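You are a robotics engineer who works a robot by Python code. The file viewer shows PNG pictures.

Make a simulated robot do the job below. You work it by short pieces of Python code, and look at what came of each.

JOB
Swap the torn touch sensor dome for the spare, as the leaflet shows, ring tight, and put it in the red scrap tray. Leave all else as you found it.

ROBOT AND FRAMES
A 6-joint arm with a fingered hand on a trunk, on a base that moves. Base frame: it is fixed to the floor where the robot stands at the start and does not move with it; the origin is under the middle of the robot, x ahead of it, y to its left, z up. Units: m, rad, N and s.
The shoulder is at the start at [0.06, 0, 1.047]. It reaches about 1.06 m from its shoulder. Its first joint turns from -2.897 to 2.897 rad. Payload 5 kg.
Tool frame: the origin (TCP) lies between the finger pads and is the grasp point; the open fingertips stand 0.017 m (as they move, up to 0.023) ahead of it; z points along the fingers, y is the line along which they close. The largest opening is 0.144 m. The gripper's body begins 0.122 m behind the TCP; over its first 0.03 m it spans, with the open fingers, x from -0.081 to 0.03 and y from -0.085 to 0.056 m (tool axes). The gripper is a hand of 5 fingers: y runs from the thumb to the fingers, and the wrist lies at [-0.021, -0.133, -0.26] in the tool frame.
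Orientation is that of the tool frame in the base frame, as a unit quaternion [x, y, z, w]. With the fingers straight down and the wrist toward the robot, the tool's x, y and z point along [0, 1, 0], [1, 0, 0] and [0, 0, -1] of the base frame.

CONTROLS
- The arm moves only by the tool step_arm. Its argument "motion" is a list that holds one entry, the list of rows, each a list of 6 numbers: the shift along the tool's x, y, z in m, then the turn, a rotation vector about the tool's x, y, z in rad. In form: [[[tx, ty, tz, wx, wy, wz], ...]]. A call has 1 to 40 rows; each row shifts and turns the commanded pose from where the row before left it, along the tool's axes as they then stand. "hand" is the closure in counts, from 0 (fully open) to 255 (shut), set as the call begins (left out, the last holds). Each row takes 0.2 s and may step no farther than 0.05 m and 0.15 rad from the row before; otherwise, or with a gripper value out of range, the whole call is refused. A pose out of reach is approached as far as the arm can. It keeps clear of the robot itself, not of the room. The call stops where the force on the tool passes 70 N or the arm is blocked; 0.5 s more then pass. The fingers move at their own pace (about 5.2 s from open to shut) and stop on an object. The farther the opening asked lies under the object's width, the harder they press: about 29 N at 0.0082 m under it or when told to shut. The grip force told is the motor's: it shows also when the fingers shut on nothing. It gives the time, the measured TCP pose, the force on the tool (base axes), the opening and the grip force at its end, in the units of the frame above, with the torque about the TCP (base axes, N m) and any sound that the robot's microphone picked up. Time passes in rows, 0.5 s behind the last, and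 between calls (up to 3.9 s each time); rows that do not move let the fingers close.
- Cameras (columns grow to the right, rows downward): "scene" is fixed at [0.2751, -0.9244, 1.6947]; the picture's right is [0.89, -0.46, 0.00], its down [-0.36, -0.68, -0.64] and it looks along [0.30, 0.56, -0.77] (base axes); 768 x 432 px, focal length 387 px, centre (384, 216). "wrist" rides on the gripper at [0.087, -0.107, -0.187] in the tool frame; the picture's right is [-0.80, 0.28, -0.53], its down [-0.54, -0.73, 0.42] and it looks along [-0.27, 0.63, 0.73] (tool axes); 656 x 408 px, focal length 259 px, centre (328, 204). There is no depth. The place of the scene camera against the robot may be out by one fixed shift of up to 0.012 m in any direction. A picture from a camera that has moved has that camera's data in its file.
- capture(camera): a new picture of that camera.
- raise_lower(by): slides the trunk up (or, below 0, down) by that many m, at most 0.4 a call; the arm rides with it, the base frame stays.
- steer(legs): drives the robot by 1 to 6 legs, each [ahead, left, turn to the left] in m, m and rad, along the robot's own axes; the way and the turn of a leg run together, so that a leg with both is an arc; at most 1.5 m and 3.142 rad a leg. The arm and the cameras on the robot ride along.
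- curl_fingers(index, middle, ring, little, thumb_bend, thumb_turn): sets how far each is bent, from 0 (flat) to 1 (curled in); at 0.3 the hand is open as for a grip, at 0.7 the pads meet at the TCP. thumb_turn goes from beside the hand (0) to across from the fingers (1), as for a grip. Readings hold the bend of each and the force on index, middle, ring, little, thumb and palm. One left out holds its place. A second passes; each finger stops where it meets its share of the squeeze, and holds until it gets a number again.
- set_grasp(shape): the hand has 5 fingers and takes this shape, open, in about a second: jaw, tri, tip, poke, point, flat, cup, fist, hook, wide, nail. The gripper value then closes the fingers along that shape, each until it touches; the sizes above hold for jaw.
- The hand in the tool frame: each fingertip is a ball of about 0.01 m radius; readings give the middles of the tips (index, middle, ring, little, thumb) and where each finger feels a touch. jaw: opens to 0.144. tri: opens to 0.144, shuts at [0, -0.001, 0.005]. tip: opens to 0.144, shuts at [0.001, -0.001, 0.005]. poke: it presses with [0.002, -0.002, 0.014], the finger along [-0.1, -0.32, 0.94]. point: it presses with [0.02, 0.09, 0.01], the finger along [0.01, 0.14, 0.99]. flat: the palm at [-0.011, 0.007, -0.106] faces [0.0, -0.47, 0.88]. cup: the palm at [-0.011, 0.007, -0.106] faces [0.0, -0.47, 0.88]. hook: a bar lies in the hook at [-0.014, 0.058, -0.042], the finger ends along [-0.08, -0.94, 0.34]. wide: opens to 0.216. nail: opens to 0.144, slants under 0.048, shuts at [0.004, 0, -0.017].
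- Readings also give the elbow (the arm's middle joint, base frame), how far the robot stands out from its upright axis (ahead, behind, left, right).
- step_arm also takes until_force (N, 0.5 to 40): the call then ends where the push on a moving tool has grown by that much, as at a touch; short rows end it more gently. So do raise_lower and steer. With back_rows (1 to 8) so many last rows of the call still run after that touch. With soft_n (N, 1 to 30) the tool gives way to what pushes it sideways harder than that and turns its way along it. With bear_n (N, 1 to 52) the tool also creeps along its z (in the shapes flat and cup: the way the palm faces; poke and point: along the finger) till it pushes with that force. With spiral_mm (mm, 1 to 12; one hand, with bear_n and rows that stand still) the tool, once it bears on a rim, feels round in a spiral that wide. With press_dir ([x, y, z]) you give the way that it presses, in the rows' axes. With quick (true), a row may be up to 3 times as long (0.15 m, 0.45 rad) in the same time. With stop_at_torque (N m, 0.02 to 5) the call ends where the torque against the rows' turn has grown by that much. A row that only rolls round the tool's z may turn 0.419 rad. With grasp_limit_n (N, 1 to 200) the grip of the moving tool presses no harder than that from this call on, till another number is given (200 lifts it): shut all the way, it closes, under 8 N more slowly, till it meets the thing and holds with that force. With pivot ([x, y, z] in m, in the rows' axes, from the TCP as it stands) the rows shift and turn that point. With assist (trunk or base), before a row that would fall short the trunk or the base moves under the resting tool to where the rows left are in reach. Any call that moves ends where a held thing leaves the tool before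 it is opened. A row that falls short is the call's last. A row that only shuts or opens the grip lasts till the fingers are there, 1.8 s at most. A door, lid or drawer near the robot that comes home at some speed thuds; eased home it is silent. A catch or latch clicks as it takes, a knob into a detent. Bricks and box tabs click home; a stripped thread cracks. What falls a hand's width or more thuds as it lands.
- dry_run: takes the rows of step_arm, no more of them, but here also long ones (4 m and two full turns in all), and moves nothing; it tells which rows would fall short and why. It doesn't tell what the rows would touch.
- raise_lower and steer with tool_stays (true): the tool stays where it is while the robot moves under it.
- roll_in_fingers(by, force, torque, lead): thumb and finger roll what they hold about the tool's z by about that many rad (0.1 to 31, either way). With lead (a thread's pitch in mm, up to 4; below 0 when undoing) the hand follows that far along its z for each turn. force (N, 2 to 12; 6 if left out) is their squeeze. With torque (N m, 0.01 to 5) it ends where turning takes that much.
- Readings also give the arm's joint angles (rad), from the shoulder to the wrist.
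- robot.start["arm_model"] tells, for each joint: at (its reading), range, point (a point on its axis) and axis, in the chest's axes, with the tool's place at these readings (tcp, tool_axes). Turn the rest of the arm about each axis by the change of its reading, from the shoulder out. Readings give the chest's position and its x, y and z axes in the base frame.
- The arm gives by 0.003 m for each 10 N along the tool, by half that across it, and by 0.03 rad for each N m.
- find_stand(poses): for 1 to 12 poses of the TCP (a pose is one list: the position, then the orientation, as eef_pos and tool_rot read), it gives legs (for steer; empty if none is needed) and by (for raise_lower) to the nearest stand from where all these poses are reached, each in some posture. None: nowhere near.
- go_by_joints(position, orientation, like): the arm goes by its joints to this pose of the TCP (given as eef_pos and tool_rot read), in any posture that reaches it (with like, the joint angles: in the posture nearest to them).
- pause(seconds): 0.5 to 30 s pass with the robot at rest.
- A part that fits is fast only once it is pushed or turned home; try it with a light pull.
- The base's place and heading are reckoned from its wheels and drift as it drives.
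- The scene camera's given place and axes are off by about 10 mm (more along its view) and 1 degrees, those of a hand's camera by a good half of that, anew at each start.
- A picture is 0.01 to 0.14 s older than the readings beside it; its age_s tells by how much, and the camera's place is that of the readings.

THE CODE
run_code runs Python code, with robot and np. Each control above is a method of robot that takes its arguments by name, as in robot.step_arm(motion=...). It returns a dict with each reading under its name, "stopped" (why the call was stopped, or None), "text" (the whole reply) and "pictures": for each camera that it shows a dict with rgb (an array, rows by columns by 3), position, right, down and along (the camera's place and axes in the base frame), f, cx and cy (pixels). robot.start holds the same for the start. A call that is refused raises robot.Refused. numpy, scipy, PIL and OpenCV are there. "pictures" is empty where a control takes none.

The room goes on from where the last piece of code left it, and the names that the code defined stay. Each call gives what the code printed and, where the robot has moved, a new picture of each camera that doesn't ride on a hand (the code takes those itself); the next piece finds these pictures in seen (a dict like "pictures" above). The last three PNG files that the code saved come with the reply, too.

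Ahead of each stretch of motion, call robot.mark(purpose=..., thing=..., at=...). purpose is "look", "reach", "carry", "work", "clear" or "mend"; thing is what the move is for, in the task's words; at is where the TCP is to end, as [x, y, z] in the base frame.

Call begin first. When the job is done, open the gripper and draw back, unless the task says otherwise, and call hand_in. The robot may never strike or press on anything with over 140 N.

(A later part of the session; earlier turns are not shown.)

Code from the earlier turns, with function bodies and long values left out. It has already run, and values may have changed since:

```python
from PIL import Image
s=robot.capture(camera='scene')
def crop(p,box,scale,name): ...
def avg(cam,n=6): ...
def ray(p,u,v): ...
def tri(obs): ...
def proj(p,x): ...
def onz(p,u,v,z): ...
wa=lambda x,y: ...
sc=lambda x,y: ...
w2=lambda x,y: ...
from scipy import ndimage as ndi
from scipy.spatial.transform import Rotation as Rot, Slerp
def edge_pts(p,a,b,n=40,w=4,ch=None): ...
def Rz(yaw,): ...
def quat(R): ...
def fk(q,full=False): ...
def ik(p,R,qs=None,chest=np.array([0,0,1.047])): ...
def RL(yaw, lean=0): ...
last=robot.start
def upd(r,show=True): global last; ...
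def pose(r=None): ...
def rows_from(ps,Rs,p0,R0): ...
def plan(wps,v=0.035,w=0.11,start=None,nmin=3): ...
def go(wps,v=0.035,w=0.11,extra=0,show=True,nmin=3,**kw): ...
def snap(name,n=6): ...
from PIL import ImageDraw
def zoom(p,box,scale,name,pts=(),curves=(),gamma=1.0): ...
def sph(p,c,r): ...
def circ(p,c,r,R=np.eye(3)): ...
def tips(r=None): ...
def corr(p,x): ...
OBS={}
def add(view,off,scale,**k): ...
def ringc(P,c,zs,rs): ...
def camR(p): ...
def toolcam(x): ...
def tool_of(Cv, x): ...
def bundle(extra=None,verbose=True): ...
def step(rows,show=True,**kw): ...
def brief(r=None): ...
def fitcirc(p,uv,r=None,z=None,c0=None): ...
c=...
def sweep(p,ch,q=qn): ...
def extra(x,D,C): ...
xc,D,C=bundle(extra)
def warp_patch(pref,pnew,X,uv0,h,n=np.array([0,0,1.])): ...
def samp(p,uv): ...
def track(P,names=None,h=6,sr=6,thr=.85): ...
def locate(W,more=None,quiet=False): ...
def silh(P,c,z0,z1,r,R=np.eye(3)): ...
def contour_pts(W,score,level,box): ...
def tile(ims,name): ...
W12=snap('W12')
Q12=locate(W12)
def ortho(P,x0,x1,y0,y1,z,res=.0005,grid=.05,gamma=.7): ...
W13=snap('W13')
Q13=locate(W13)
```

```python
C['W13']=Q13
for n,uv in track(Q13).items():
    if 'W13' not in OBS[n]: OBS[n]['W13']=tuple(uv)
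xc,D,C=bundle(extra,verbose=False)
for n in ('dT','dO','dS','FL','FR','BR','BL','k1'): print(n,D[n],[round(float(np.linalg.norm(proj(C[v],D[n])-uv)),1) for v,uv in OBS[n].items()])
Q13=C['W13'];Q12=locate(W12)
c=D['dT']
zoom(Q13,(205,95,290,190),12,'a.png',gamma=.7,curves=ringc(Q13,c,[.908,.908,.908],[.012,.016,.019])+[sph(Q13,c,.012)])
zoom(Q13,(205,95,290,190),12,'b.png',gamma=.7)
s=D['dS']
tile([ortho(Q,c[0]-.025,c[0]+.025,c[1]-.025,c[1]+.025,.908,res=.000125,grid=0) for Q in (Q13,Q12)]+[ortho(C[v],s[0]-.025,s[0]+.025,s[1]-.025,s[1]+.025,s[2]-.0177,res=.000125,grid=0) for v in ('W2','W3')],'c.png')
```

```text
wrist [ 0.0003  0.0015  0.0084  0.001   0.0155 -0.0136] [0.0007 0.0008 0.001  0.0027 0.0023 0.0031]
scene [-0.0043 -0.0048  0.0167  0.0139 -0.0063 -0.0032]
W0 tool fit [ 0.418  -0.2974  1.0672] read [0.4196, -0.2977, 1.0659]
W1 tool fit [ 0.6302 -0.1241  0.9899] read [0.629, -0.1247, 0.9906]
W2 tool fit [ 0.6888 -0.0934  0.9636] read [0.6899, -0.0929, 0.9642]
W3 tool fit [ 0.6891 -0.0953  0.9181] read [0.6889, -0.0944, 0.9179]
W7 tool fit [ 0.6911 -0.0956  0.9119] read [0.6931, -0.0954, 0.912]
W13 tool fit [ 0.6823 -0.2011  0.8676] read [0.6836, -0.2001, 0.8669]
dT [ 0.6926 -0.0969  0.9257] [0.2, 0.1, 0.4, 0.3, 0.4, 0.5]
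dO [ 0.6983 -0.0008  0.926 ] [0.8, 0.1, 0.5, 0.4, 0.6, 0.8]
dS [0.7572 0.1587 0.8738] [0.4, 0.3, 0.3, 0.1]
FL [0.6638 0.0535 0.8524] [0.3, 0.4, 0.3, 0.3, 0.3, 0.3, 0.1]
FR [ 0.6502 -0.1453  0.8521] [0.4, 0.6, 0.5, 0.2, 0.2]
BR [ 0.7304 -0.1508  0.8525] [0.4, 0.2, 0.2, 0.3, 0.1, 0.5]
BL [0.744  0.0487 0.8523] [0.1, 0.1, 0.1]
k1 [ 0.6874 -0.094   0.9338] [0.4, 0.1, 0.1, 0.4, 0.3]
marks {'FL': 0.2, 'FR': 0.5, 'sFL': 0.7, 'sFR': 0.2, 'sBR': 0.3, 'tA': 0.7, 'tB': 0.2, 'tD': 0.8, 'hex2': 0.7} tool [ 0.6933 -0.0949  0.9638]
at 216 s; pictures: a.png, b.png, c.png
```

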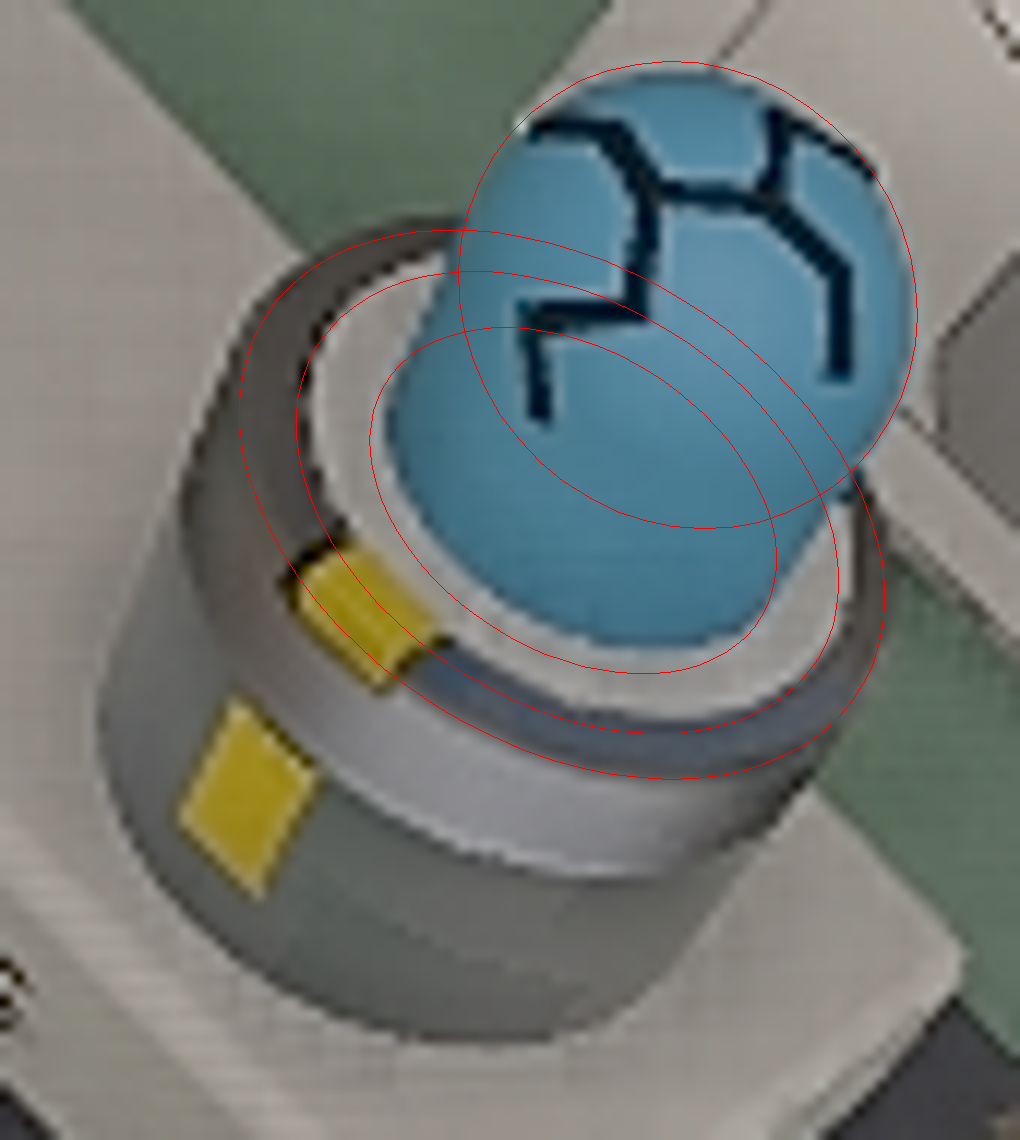

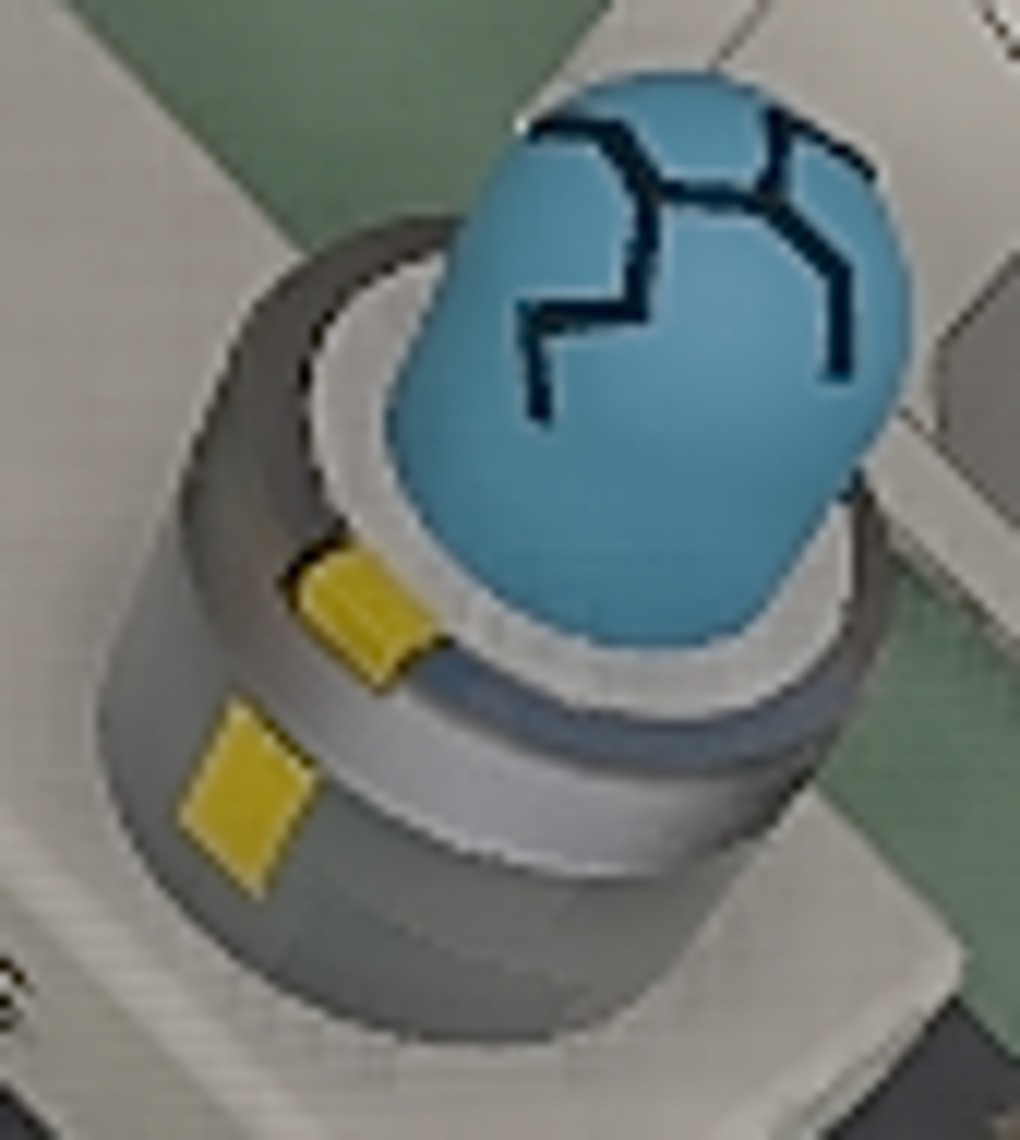

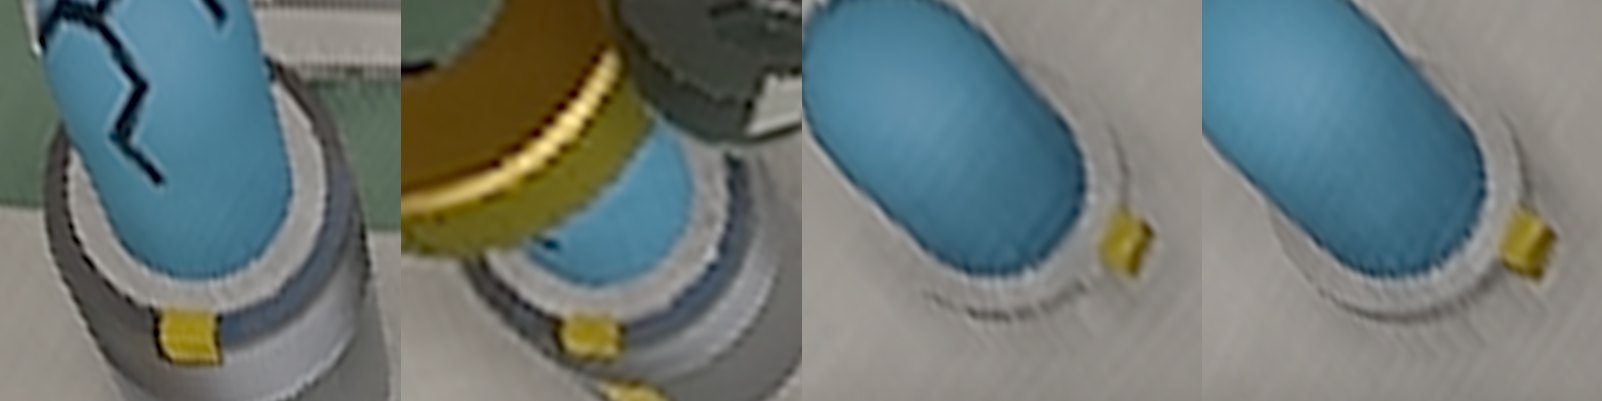

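```python
RINGPOSE=pose()
robot.mark(purpose='clear',thing='ring',at=[0.683,-0.2,0.9])
step([[0]*6],hand=146,show=False);brief()
W14=snap('W14')
robot.mark(purpose='reach',thing='torn touch sensor dome',at=[0.6926,-0.0968,0.9275])
go([([0.684,-0.195,0.912],Rz(0.22)),([0.691,-0.118,0.956],Rz(0.48)),([0.6926,-0.0968,0.942],Rz(0.5))],v=0.022,show=False);brief()
W15=snap('W15');Q15=locate(W15)
zoom(Q15,(230,200,370,330),8,'a.png',gamma=.7,pts=[proj(Q15,D[k]) for k in ('k1','k2','k3','k4')])
tile([zoom(w,(270,215,360,320),6,None,gamma=.7) for w in (W13,W14)],'b.png')
```

```text
{'stopped': None, 't': 217.3, 'eef_pos': [0.6835, -0.2001, 0.8667], 'tool_rot': [0.634, 0.774, 0.001, -0.002], 'force': [0.4, -0.1, 0.9], 'mean force': [-0.25, 0.15, 0.76], 'torque': [0.07, -0.01, 0.02], 'finger_gap': 0.0657, 'grip_force': 0.0, 'finger forces': [0.5, 0.1, 0.0, 0.0, 0.0, 0.1], 'touch': [[0.0056, 0.0479, 0.0173], None, None, None, None], 'joint angles': [0.466, 0.489, 0.0, 1.719, 0.641, 0.634, -1.442], "joints allow a turn about the tool's z of": [0.175, -1.571]} tips [-0.0002, 0.0451, 0.0053] [-0.0001, -0.0435, 0.0044]
{'stopped': None, 't': 219.8, 'eef_pos': [0.69, -0.0948, 0.9414], 'tool_rot': [0.511, 0.86, -0.001, 0.003], 'force': [0.5, -0.3, -0.1], 'torque': [0.01, 0.0, 0.0], 'finger_gap': 0.062, 'grip_force': 0.0, 'finger forces': [0.0, 0.0, 0.0, 0.0, 0.0, 0.0], 'joint angles': [0.328, 0.384, 0.0, 1.674, 0.485, 0.864, -1.508], "joints allow a turn about the tool's z of": [0.349, -1.396]} tips [-0.0001, 0.0406, 0.0061] [-0.0001, -0.0435, 0.0044]
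marks {'FL': 0.3, 'FR': 0.5, 'sFL': 0.3, 'sFR': 0.4, 'lBL': 0.5, 'red': 0.3, 'blue': 0.2, 'tA': 0.3, 'tB': 1.0, 'tC': 0.3, 'tD': 0.4} tool [ 0.6884 -0.0962  0.9429]
at 220 s; pictures: scene, a.png, b.png
```

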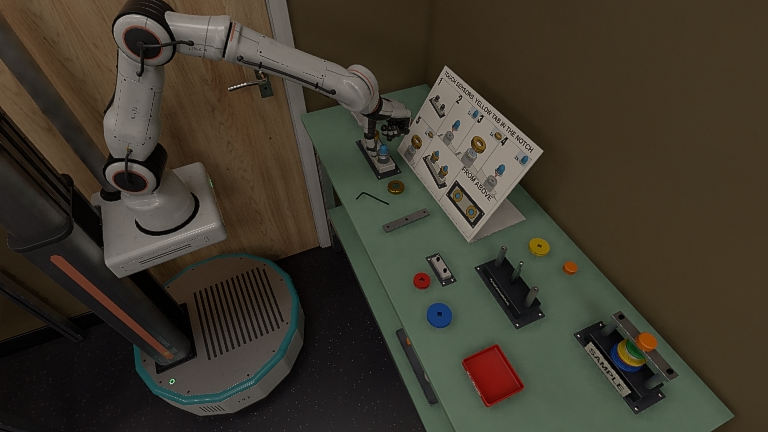

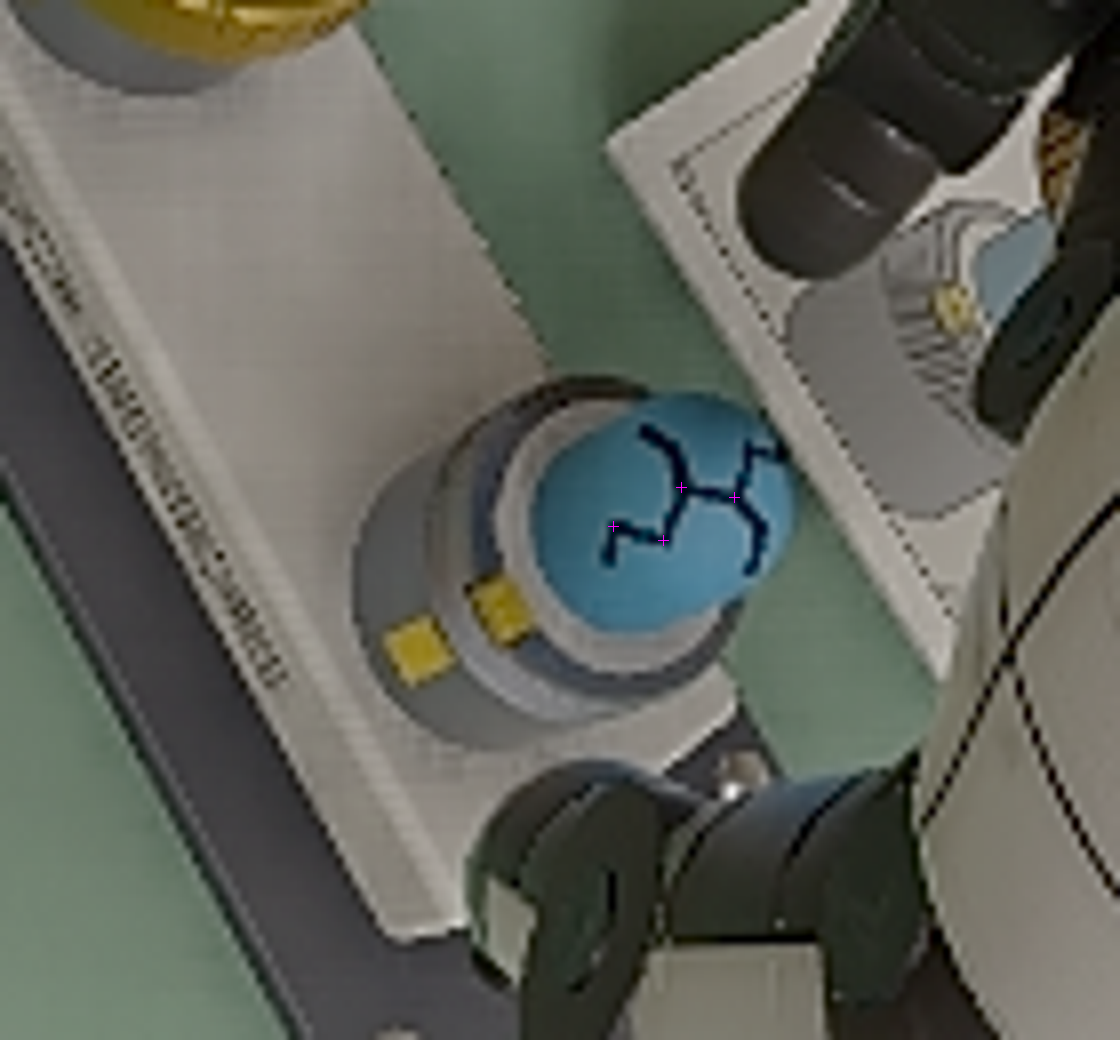

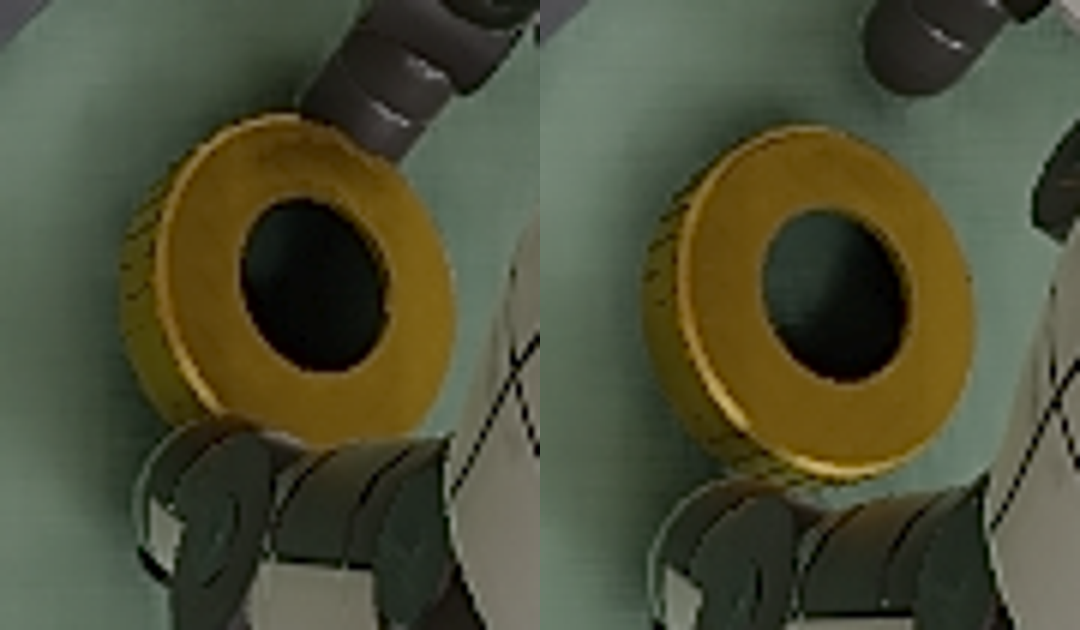

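```python
def rel(d,rv=(0,0,0),fr=(.25,.45,.3),extra=0,**kw):
    # shift d and turn rv, both in base axes, from the commanded pose
    p,R=pose();u=np.cumsum(fr)/np.sum(fr)
    rows=rows_from([p+np.array(d)*k for k in u],[Rot.from_rotvec(np.array(rv)*k).as_matrix()@R for k in u],p,R)+[[0.]*6]*extra
    step(rows,show=False,**kw);brief()
rel([.003,-.001,-.0142],fr=(.25,.35,.25,.15),hand=188)
W16=snap('W16');Q16=locate(W16)
zoom(Q16,(260,210,370,320),9,'a.png',gamma=.7,pts=[proj(Q16,D[k]) for k in ('k1','k2','k3','k4')])
p,R=tool_of(Q16,xc);print(R.T@(D['dT']-p))
```

```text
{'stopped': None, 't': 221.0, 'eef_pos': [0.694, -0.0984, 0.9275], 'tool_rot': [0.511, 0.86, -0.001, 0.002], 'force': [-0.1, 0.6, -1.3], 'torque': [0.01, -0.02, 0.02], 'finger_gap': 0.0405, 'grip_force': 0.1, 'finger forces': [0.0, 0.1, 0.0, 0.0, 0.1, 0.0], 'joint angles': [0.33, 0.412, 0.0, 1.67, 0.511, 0.843, -1.527], "joints allow a turn about the tool's z of": [0.349, -1.396]} tips [0.0012, 0.0285, 0.0054] [0.0007, -0.0299, 0.0044]
marks {'FL': 0.2, 'FR': 0.5, 'sFL': 0.3, 'sFR': 0.9, 'lBL': 1.1, 'red': 0.3, 'blue': 0.2, 'tA': 0.5, 'tB': 0.4, 'tC': 0.4, 'tD': 1.1} tool [ 0.6929 -0.0982  0.9282]
[0.0013 0.0003 0.0025]
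at 221 s; pictures: scene, a.png
```

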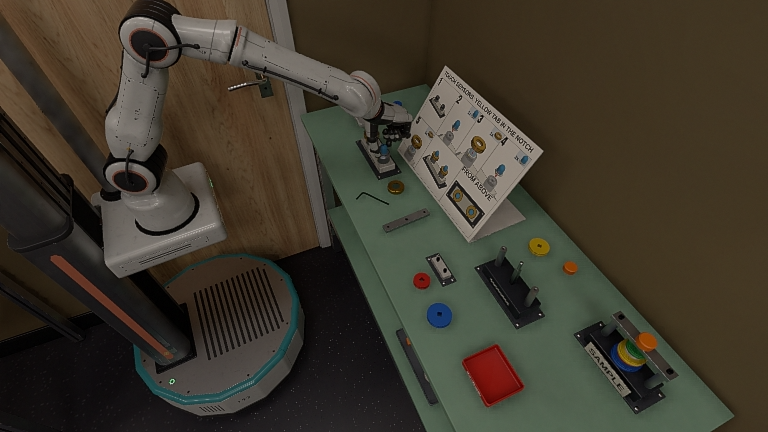

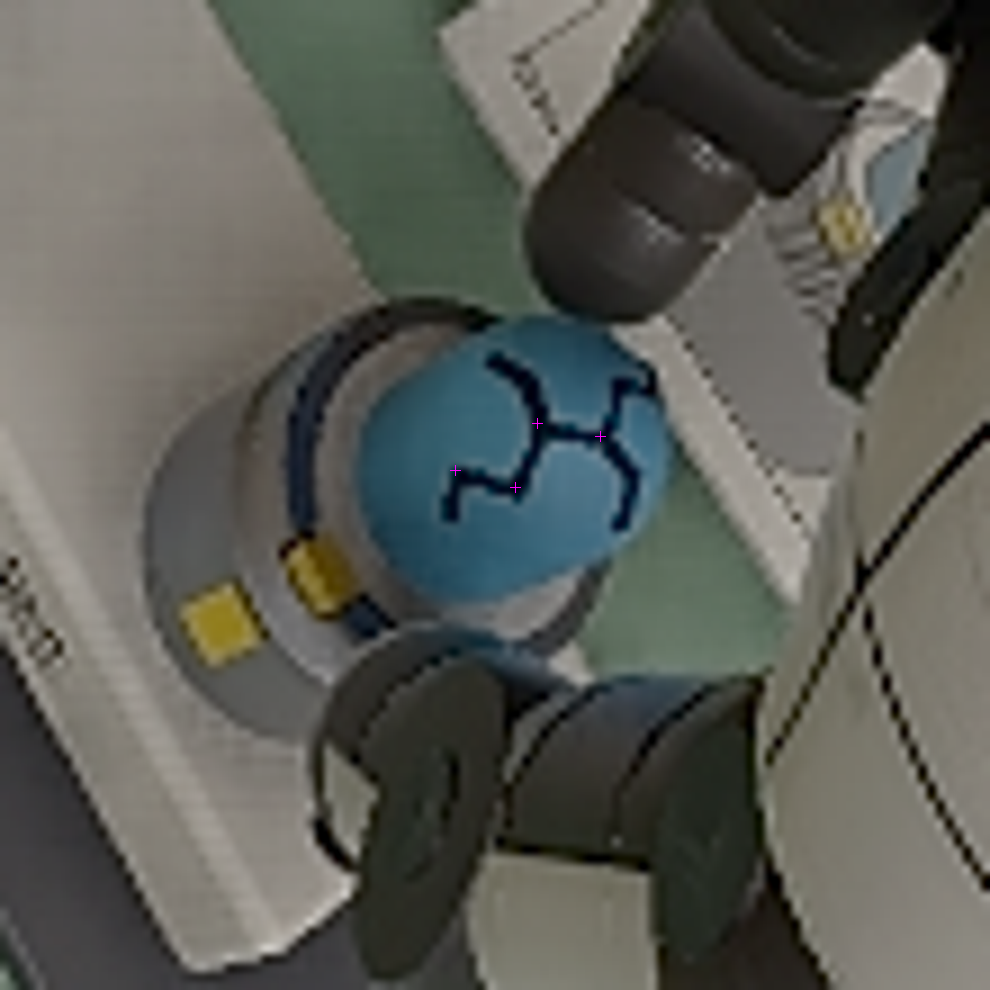

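```python
step([[0]*6]*2,hand=255,grasp_limit_n=5,show=False);brief()
W17=snap('W17');Q17=locate(W17)
if last['finger_gap']>0.015 and min(last['finger forces'][0],last['finger forces'][4])>2:
    robot.mark(purpose='carry',thing='torn dome to the red scrap tray',at=[0.597,-0.765,0.876])
    rel([0,0,.03],fr=(.002,.004,.006,.009,.009))
    W18=snap('W18');Q18=locate(W18)
    tile([zoom(w,(250,210,360,320),7,None,gamma=.7) for w in (W17,W18)],'a.png')
```

```text
{'stopped': None, 't': 222.7, 'eef_pos': [0.6939, -0.0982, 0.9278], 'tool_rot': [0.511, 0.86, 0.0, 0.003], 'force': [1.2, -0.2, -0.7], 'mean force': [0.46, 0.27, 0.25], 'torque': [-0.01, -0.05, -0.03], 'finger_gap': 0.0204, 'grip_force': 5.1, 'finger forces': [4.3, 0.0, 0.1, 0.0, 3.4, 0.1], 'touch': [[0.0003, 0.0126, 0.0057], None, None, None, [0.0019, -0.0112, 0.004]], 'joint angles': [0.33, 0.41, 0.0, 1.672, 0.511, 0.843, -1.527], "joints allow a turn about the tool's z of": [0.349, -1.396]} tips [0.0007, 0.0198, 0.0058] [-0.0005, -0.0225, 0.0033]
marks {'FL': 0.2, 'FR': 0.6, 'sFL': 0.2, 'sFR': 0.7, 'lBL': 0.2, 'red': 0.2, 'blue': 0.2, 'tA': 0.3, 'tB': 0.5, 'tC': 0.3, 'tD': 0.2} tool [ 0.6929 -0.0979  0.9285]
{'stopped': None, 't': 224.1, 'eef_pos': [0.6924, -0.0989, 0.9577], 'tool_rot': [0.511, 0.86, -0.001, 0.003], 'force': [-0.1, 0.2, 0.2], 'torque': [-0.03, 0.0, 0.0], 'finger_gap': 0.0205, 'grip_force': 4.4, 'finger forces': [3.9, 0.0, 0.0, 0.0, 3.9, 0.0], 'touch': [[0.0011, 0.0124, 0.0053], None, None, None, [0.0018, -0.0116, 0.0039]], 'joint angles': [0.33, 0.379, 0.0, 1.642, 0.452, 0.899, -1.487], "joints allow a turn about the tool's z of": [0.524, -1.396]} tips [0.0013, 0.0188, 0.0056] [-0.0005, -0.0225, 0.0033]
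marks {'FL': 0.2, 'FR': 0.4, 'sFL': 0.4, 'sFR': 0.0, 'lBL': 0.2, 'red': 0.2, 'blue': 0.5, 'tA': 0.9, 'tB': 0.7, 'tC': 0.9, 'tD': 0.3} tool [ 0.6925 -0.0987  0.9573]
at 224 s; pictures: scene, a.png
```

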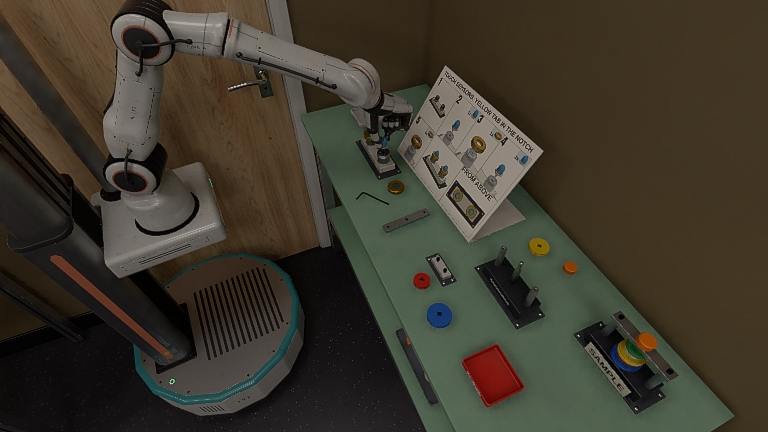

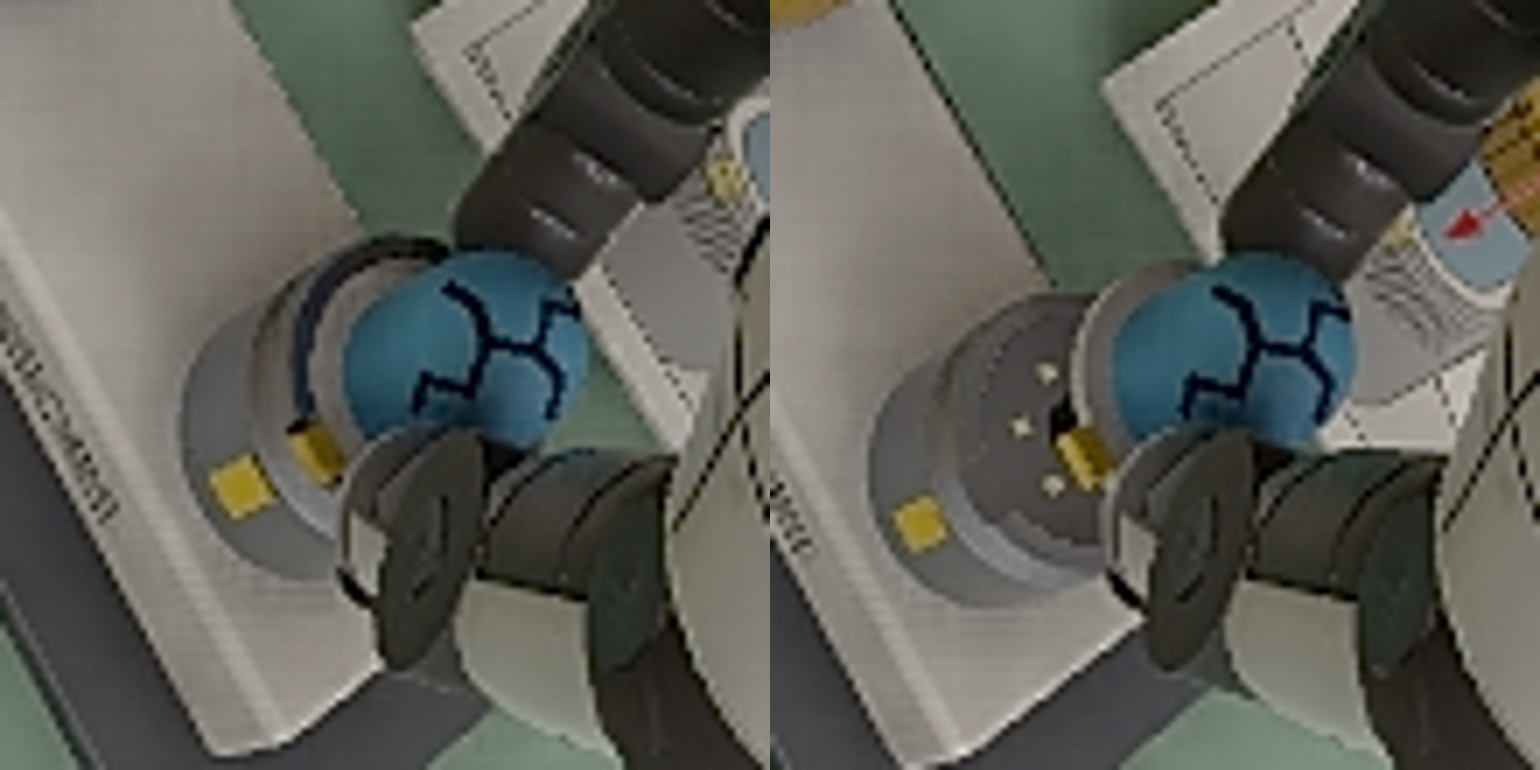

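```python
cs=[onz(C['S0'],440+x/8,320+y/8,.866) for x,y in ((172,335),(455,185),(680,535),(383,700))]
print(np.array(cs),np.mean(cs,0))
def simulate(rows):
    p,R=pose();q=np.array(last['joint angles']);ch=np.array([0,0,last['chest position'][2]]);Q=[q]
    for r in rows:
        p=p+R@np.array(r[:3]);R=R@Rot.from_rotvec(r[3:]).as_matrix();q,e=ik(p,R,q,chest=ch);Q.append(q)
        if e>1e-3: print('short',e)
    Q=np.array(Q);print('max step',np.abs(np.diff(Q,axis=0)).max(0).round(2),'min J6',Q[:,5].min().round(2),'end',q.round(2),len(rows))
for l in (.18,.22,.26):
    wps=[([0.645,-0.3,0.972],RL(-0.05,0.02)),([0.597,-0.70,0.955],RL(-0.75,l*.9)),([0.591,-0.768,0.915],RL(-0.82,l)),([0.591,-0.768,0.887],RL(-0.82,l))]
    rows=plan(wps,v=.045,w=.13);simulate(rows);print(robot.dry_run(motion=[rows])['text'])
```

```text
[[ 0.5541 -0.7249  0.866 ]
 [ 0.6453 -0.7266  0.866 ]
 [ 0.639  -0.8252  0.866 ]
 [ 0.549  -0.8219  0.866 ]] [ 0.5969 -0.7747  0.866 ]
short 0.0014453958591001347
max step [0.06 0.27 0.   0.43 0.1  0.16 0.1 ] min J6 0.66 end [ 1.03  1.29  0.    0.34  0.02  0.82 -0.54] 19
every row is in reach
fingertips at the last pose, as now bent (base frame): [[0.608, -0.78, 0.883], [0.572, -0.761, 0.964], [0.551, -0.773, 0.973], [0.538, -0.783, 0.981], [0.579, -0.751, 0.878]]
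max step [0.06 0.17 0.   0.25 0.07 0.06 0.1 ] min J6 0.61 end [ 1.03  1.19  0.    0.55  0.13  0.66 -0.56] 19
every row is in reach
fingertips at the last pose, as now bent (base frame): [[0.608, -0.78, 0.884], [0.57, -0.759, 0.963], [0.548, -0.771, 0.972], [0.535, -0.781, 0.98], [0.579, -0.751, 0.877]]
max step [0.06 0.15 0.   0.19 0.07 0.05 0.11] min J6 0.54 end [ 1.03  1.13  0.    0.67  0.24  0.54 -0.61] 19
every row is in reach
fingertips at the last pose, as now bent (base frame): [[0.608, -0.78, 0.885], [0.568, -0.757, 0.962], [0.546, -0.768, 0.971], [0.533, -0.778, 0.979], [0.579, -0.751, 0.877]]
at 224 s; pictures: scene
```

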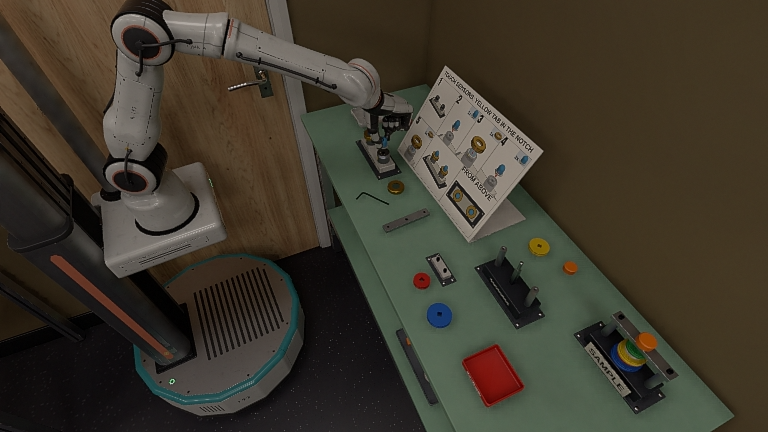

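```python
l=.22
robot.mark(purpose='carry',thing='torn dome to the red scrap tray',at=[0.593,-0.77,0.879])
go([([0.645,-0.3,0.972],RL(-0.05,0.02)),([0.598,-0.70,0.955],RL(-0.75,l*.9)),([0.593,-0.770,0.918],RL(-0.82,l)),([0.593,-0.770,0.894],RL(-0.82,l))],v=.043,w=.13,show=False);brief()
W19=snap('W19');P=corr(W19,xc)
zoom(P,(200,150,440,380),5,'a.png',gamma=.7,pts=[proj(P,c) for c in cs])
```

```text
{'stopped': None, 't': 229.1, 'eef_pos': [0.595, -0.7683, 0.8942], 'tool_rot': [0.925, 0.365, 0.04, 0.102], 'force': [1.8, -0.9, 0.6], 'torque': [0.04, -0.02, 0.0], 'finger_gap': 0.0204, 'grip_force': 4.9, 'finger forces': [3.8, 0.0, 0.1, 0.0, 3.7, 0.1], 'touch': [[0.0012, 0.011, 0.0054], None, None, None, [0.0021, -0.0129, 0.0042]], 'joint angles': [1.026, 1.182, 0.0, 0.541, 0.115, 0.675, -0.555], "joints allow a turn about the tool's z of": [0.698, -0.175]} tips [0.0013, 0.0188, 0.0056] [0.0013, -0.0219, 0.0036]
at 229 s; pictures: scene, a.png
```

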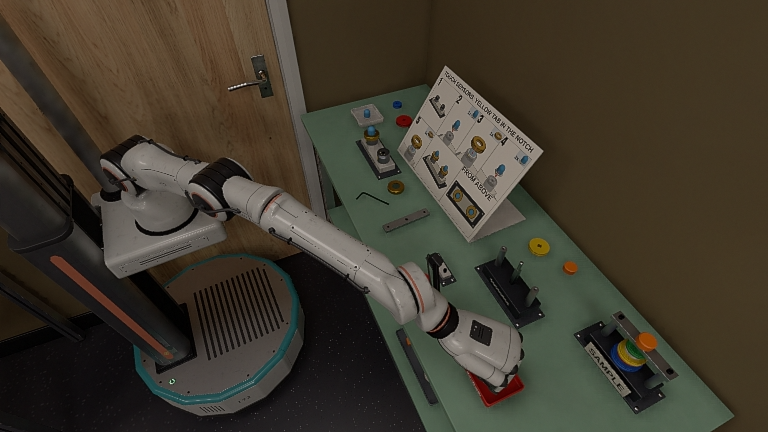

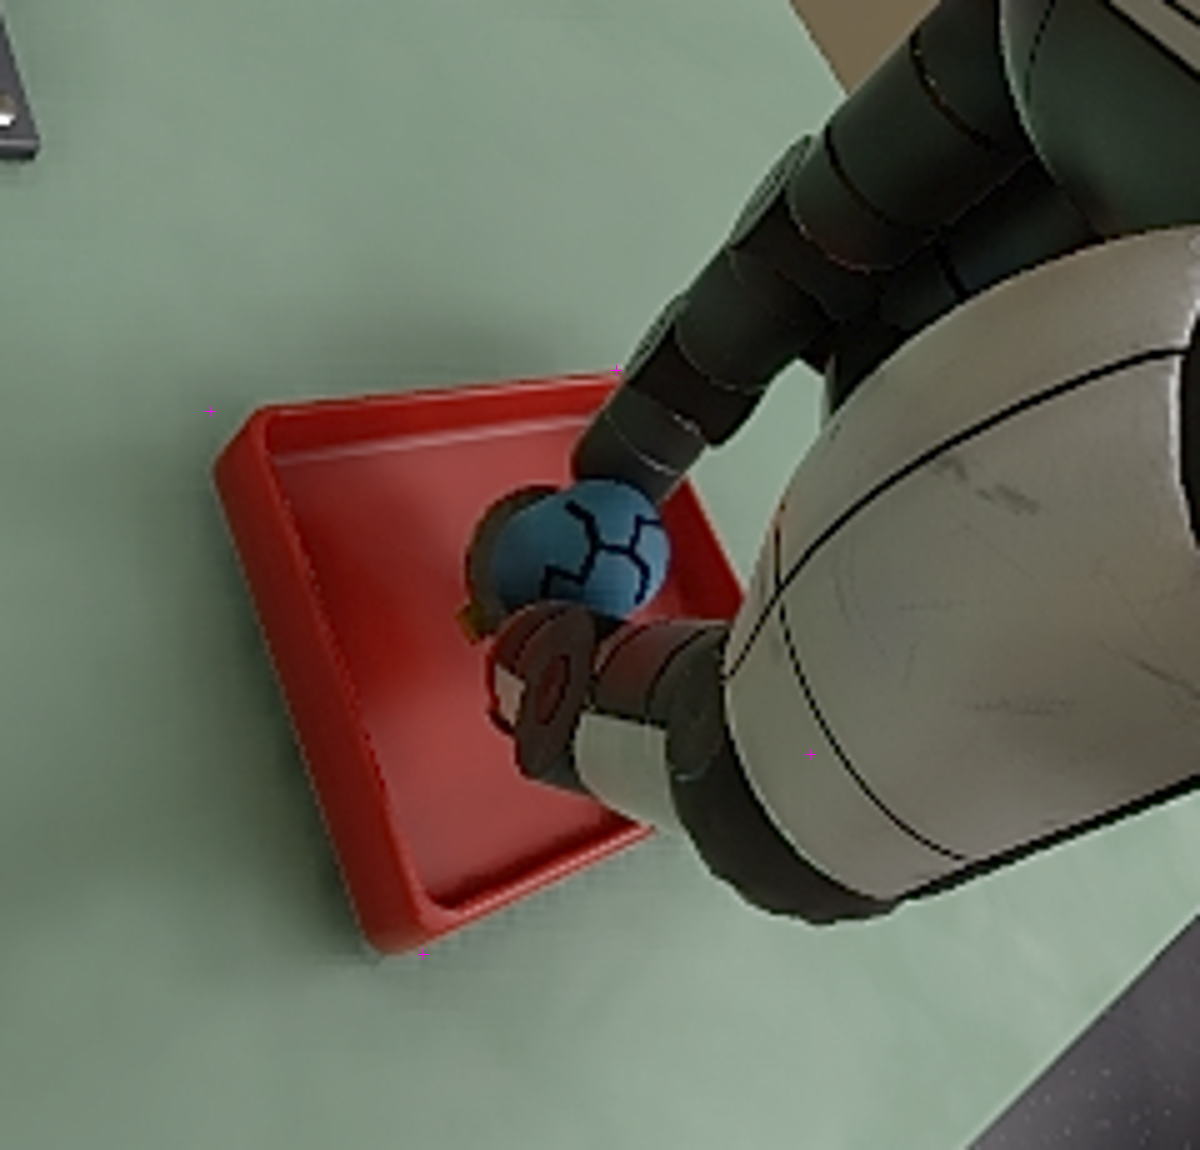

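```python
rel([0,-.001,-.018],fr=[1]*8,until_force=1.8)
W20=snap('W20',3)
if last['eef_pos'][2]<0.884:
    robot.mark(purpose='clear',thing='torn dome',at=[0.593,-0.77,0.93])
    step([[0]*6]*1,hand=186,show=False);brief()
W21=snap('W21',3)
tile([zoom(w,(230,190,380,350),5,None,gamma=.7) for w in (W20,W21)],'a.png')
```

```text
{'stopped': "stopped in row 8: the force on the tool changed by as much as was asked; the commanded pose now lies on the row's line, as far along as the tool got", 't': 231.4, 'eef_pos': [0.5953, -0.7674, 0.8772], 'tool_rot': [0.925, 0.365, 0.039, 0.101], 'force': [0.4, 0.5, -0.1], 'torque': [-0.03, 0.01, -0.02], 'finger_gap': 0.0199, 'grip_force': 4.9, 'finger forces': [4.0, 0.0, 0.1, 0.0, 3.7, 0.1], 'touch': [[0.0006, 0.0116, 0.0054], None, None, None, [0.0016, -0.0112, 0.0042]], 'joint angles': [1.025, 1.197, 0.0, 0.555, 0.134, 0.646, -0.56], "joints allow a turn about the tool's z of": [0.698, -0.175], 'stopped in row 8': "the force on the tool changed by as much as was asked; the commanded pose now lies on the row's line, as far along as the tool got"} tips [0.0014, 0.0204, 0.0064] [0.0007, -0.0208, 0.0044]
{'stopped': None, 't': 233.2, 'eef_pos': [0.5943, -0.7683, 0.8779], 'tool_rot': [0.925, 0.365, 0.039, 0.101], 'force': [0.2, -0.4, 1.0], 'mean force': [0.24, -0.18, 0.69], 'torque': [0.02, 0.0, 0.0], 'finger_gap': 0.0398, 'grip_force': 0.1, 'finger forces': [0.0, 0.0, 0.0, 0.1, 1.7, 0.0], 'touch': [None, None, None, None, [0.0048, -0.0355, 0.0178]], 'joint angles': [1.025, 1.197, 0.0, 0.552, 0.133, 0.649, -0.56], "joints allow a turn about the tool's z of": [0.698, -0.175]} tips [-0.0004, 0.0298, 0.0058] [-0.0002, -0.031, 0.0033]
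at 233 s; pictures: scene, a.png
```

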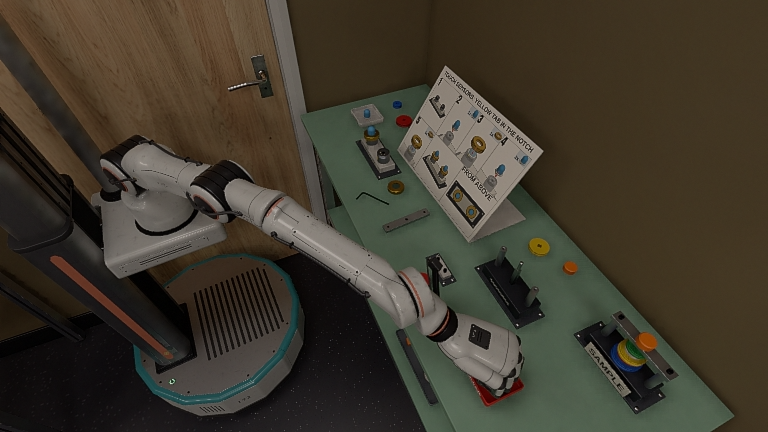

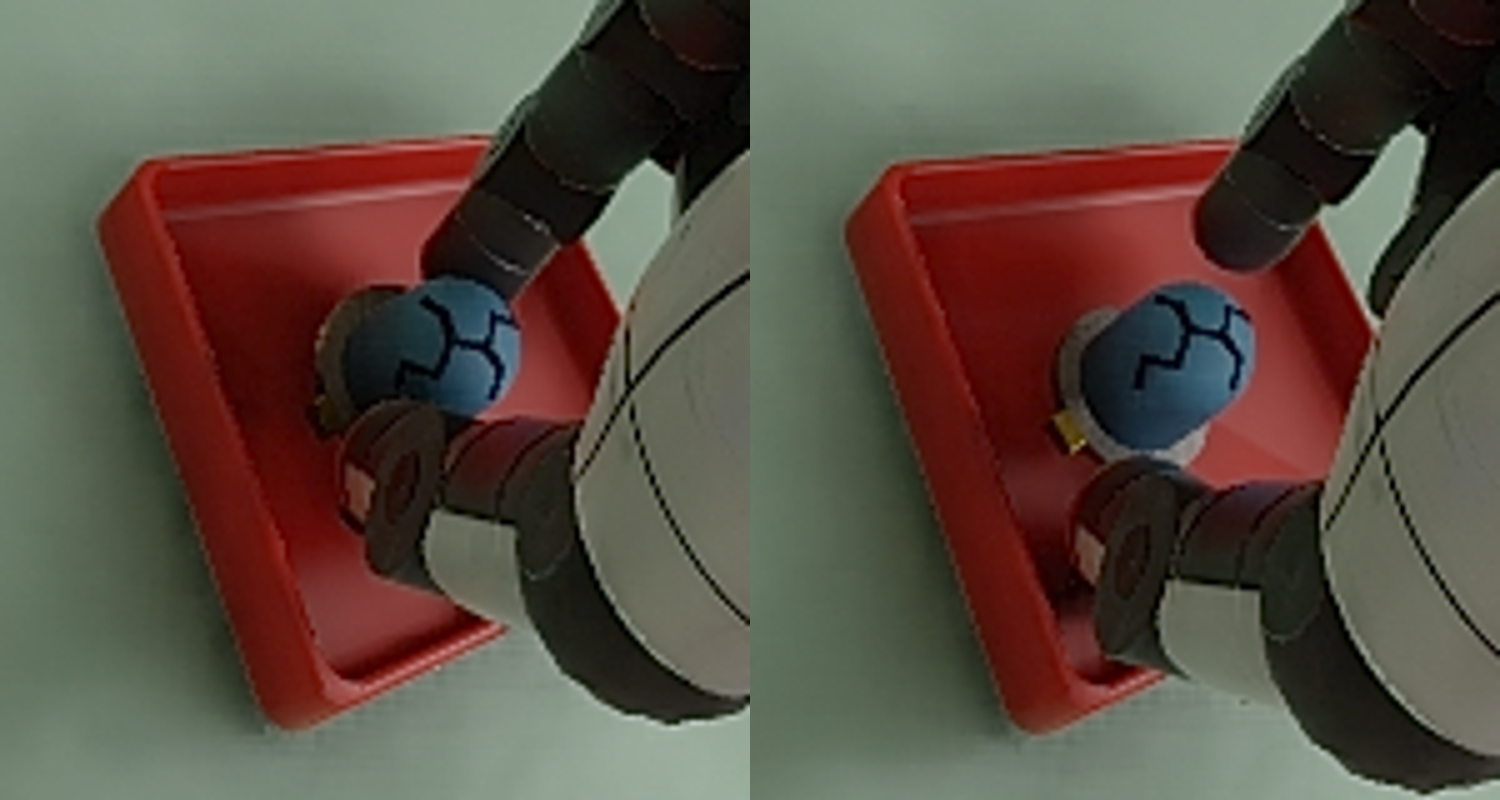

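```python
YS=1.75
wps=[([0.592,-0.764,0.925],RL(-0.82,l)),([0.60,-0.50,0.99],RL(-0.3,.05)),([0.675,-0.02,0.995],Rz(0.95)),([0.755,0.155,0.955],Rz(YS-.04)),([0.7575,0.1587,0.903],Rz(YS))]
rows=plan(wps,v=.045,w=.14);simulate(rows);print(robot.dry_run(motion=[rows+[[0,0,.028,0,0,0]]])['text'])
```

```text
max step [0.06 0.13 0.   0.2  0.08 0.15 0.11] min J6 0.65 end [-0.04  1.09  0.    0.61  0.04  1.88 -2.36] 31
every row is in reach
fingertips at the last pose, as now bent (base frame): [[0.751, 0.188, 0.87], [0.769, 0.157, 0.946], [0.793, 0.155, 0.955], [0.809, 0.157, 0.966], [0.762, 0.128, 0.872]]
at 233 s; pictures: scene
```

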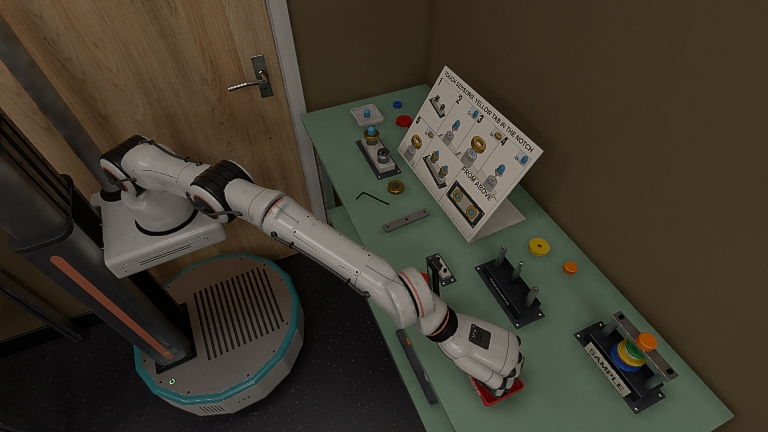

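```python
robot.mark(purpose='reach',thing='spare dome',at=[0.7572,0.1587,0.876])
step(rows,show=False);brief()
W22=snap('W22');Q22=locate(W22)
s=D['dS']
zoom(Q22,(230,190,380,340),7,'a.png',gamma=.7,curves=[sph(Q22,s,.0118)]+ringc(Q22,s,[s[2]-.0162],[.016]))
zoom(Q22,(0,0,656,408),2,'b.png',pts=[proj(Q22,D[n]) for n in D])
```

```text
{'stopped': None, 't': 240.5, 'eef_pos': [0.7566, 0.157, 0.9049], 'tool_rot': [-0.089, 0.996, 0.0, 0.0], 'force': [0.1, -1.0, 0.1], 'torque': [0.02, -0.03, -0.04], 'finger_gap': 0.0391, 'grip_force': 0.0, 'finger forces': [0.0, 0.0, 0.1, 0.0, 0.0, 0.0], 'joint angles': [-0.04, 1.063, 0.0, 0.646, 0.045, 1.868, -2.358], "joints allow a turn about the tool's z of": [1.396, 0.0]} tips [-0.0004, 0.0298, 0.0058] [-0.0002, -0.031, 0.0033]
marks {'FL': 0.6, 'sFL': 1.2, 'tC': 0.3, 'BL': 0.8, 'sBL': 0.6} tool [0.7562 0.1566 0.9064]
at 241 s; pictures: scene, a.png, b.png
```

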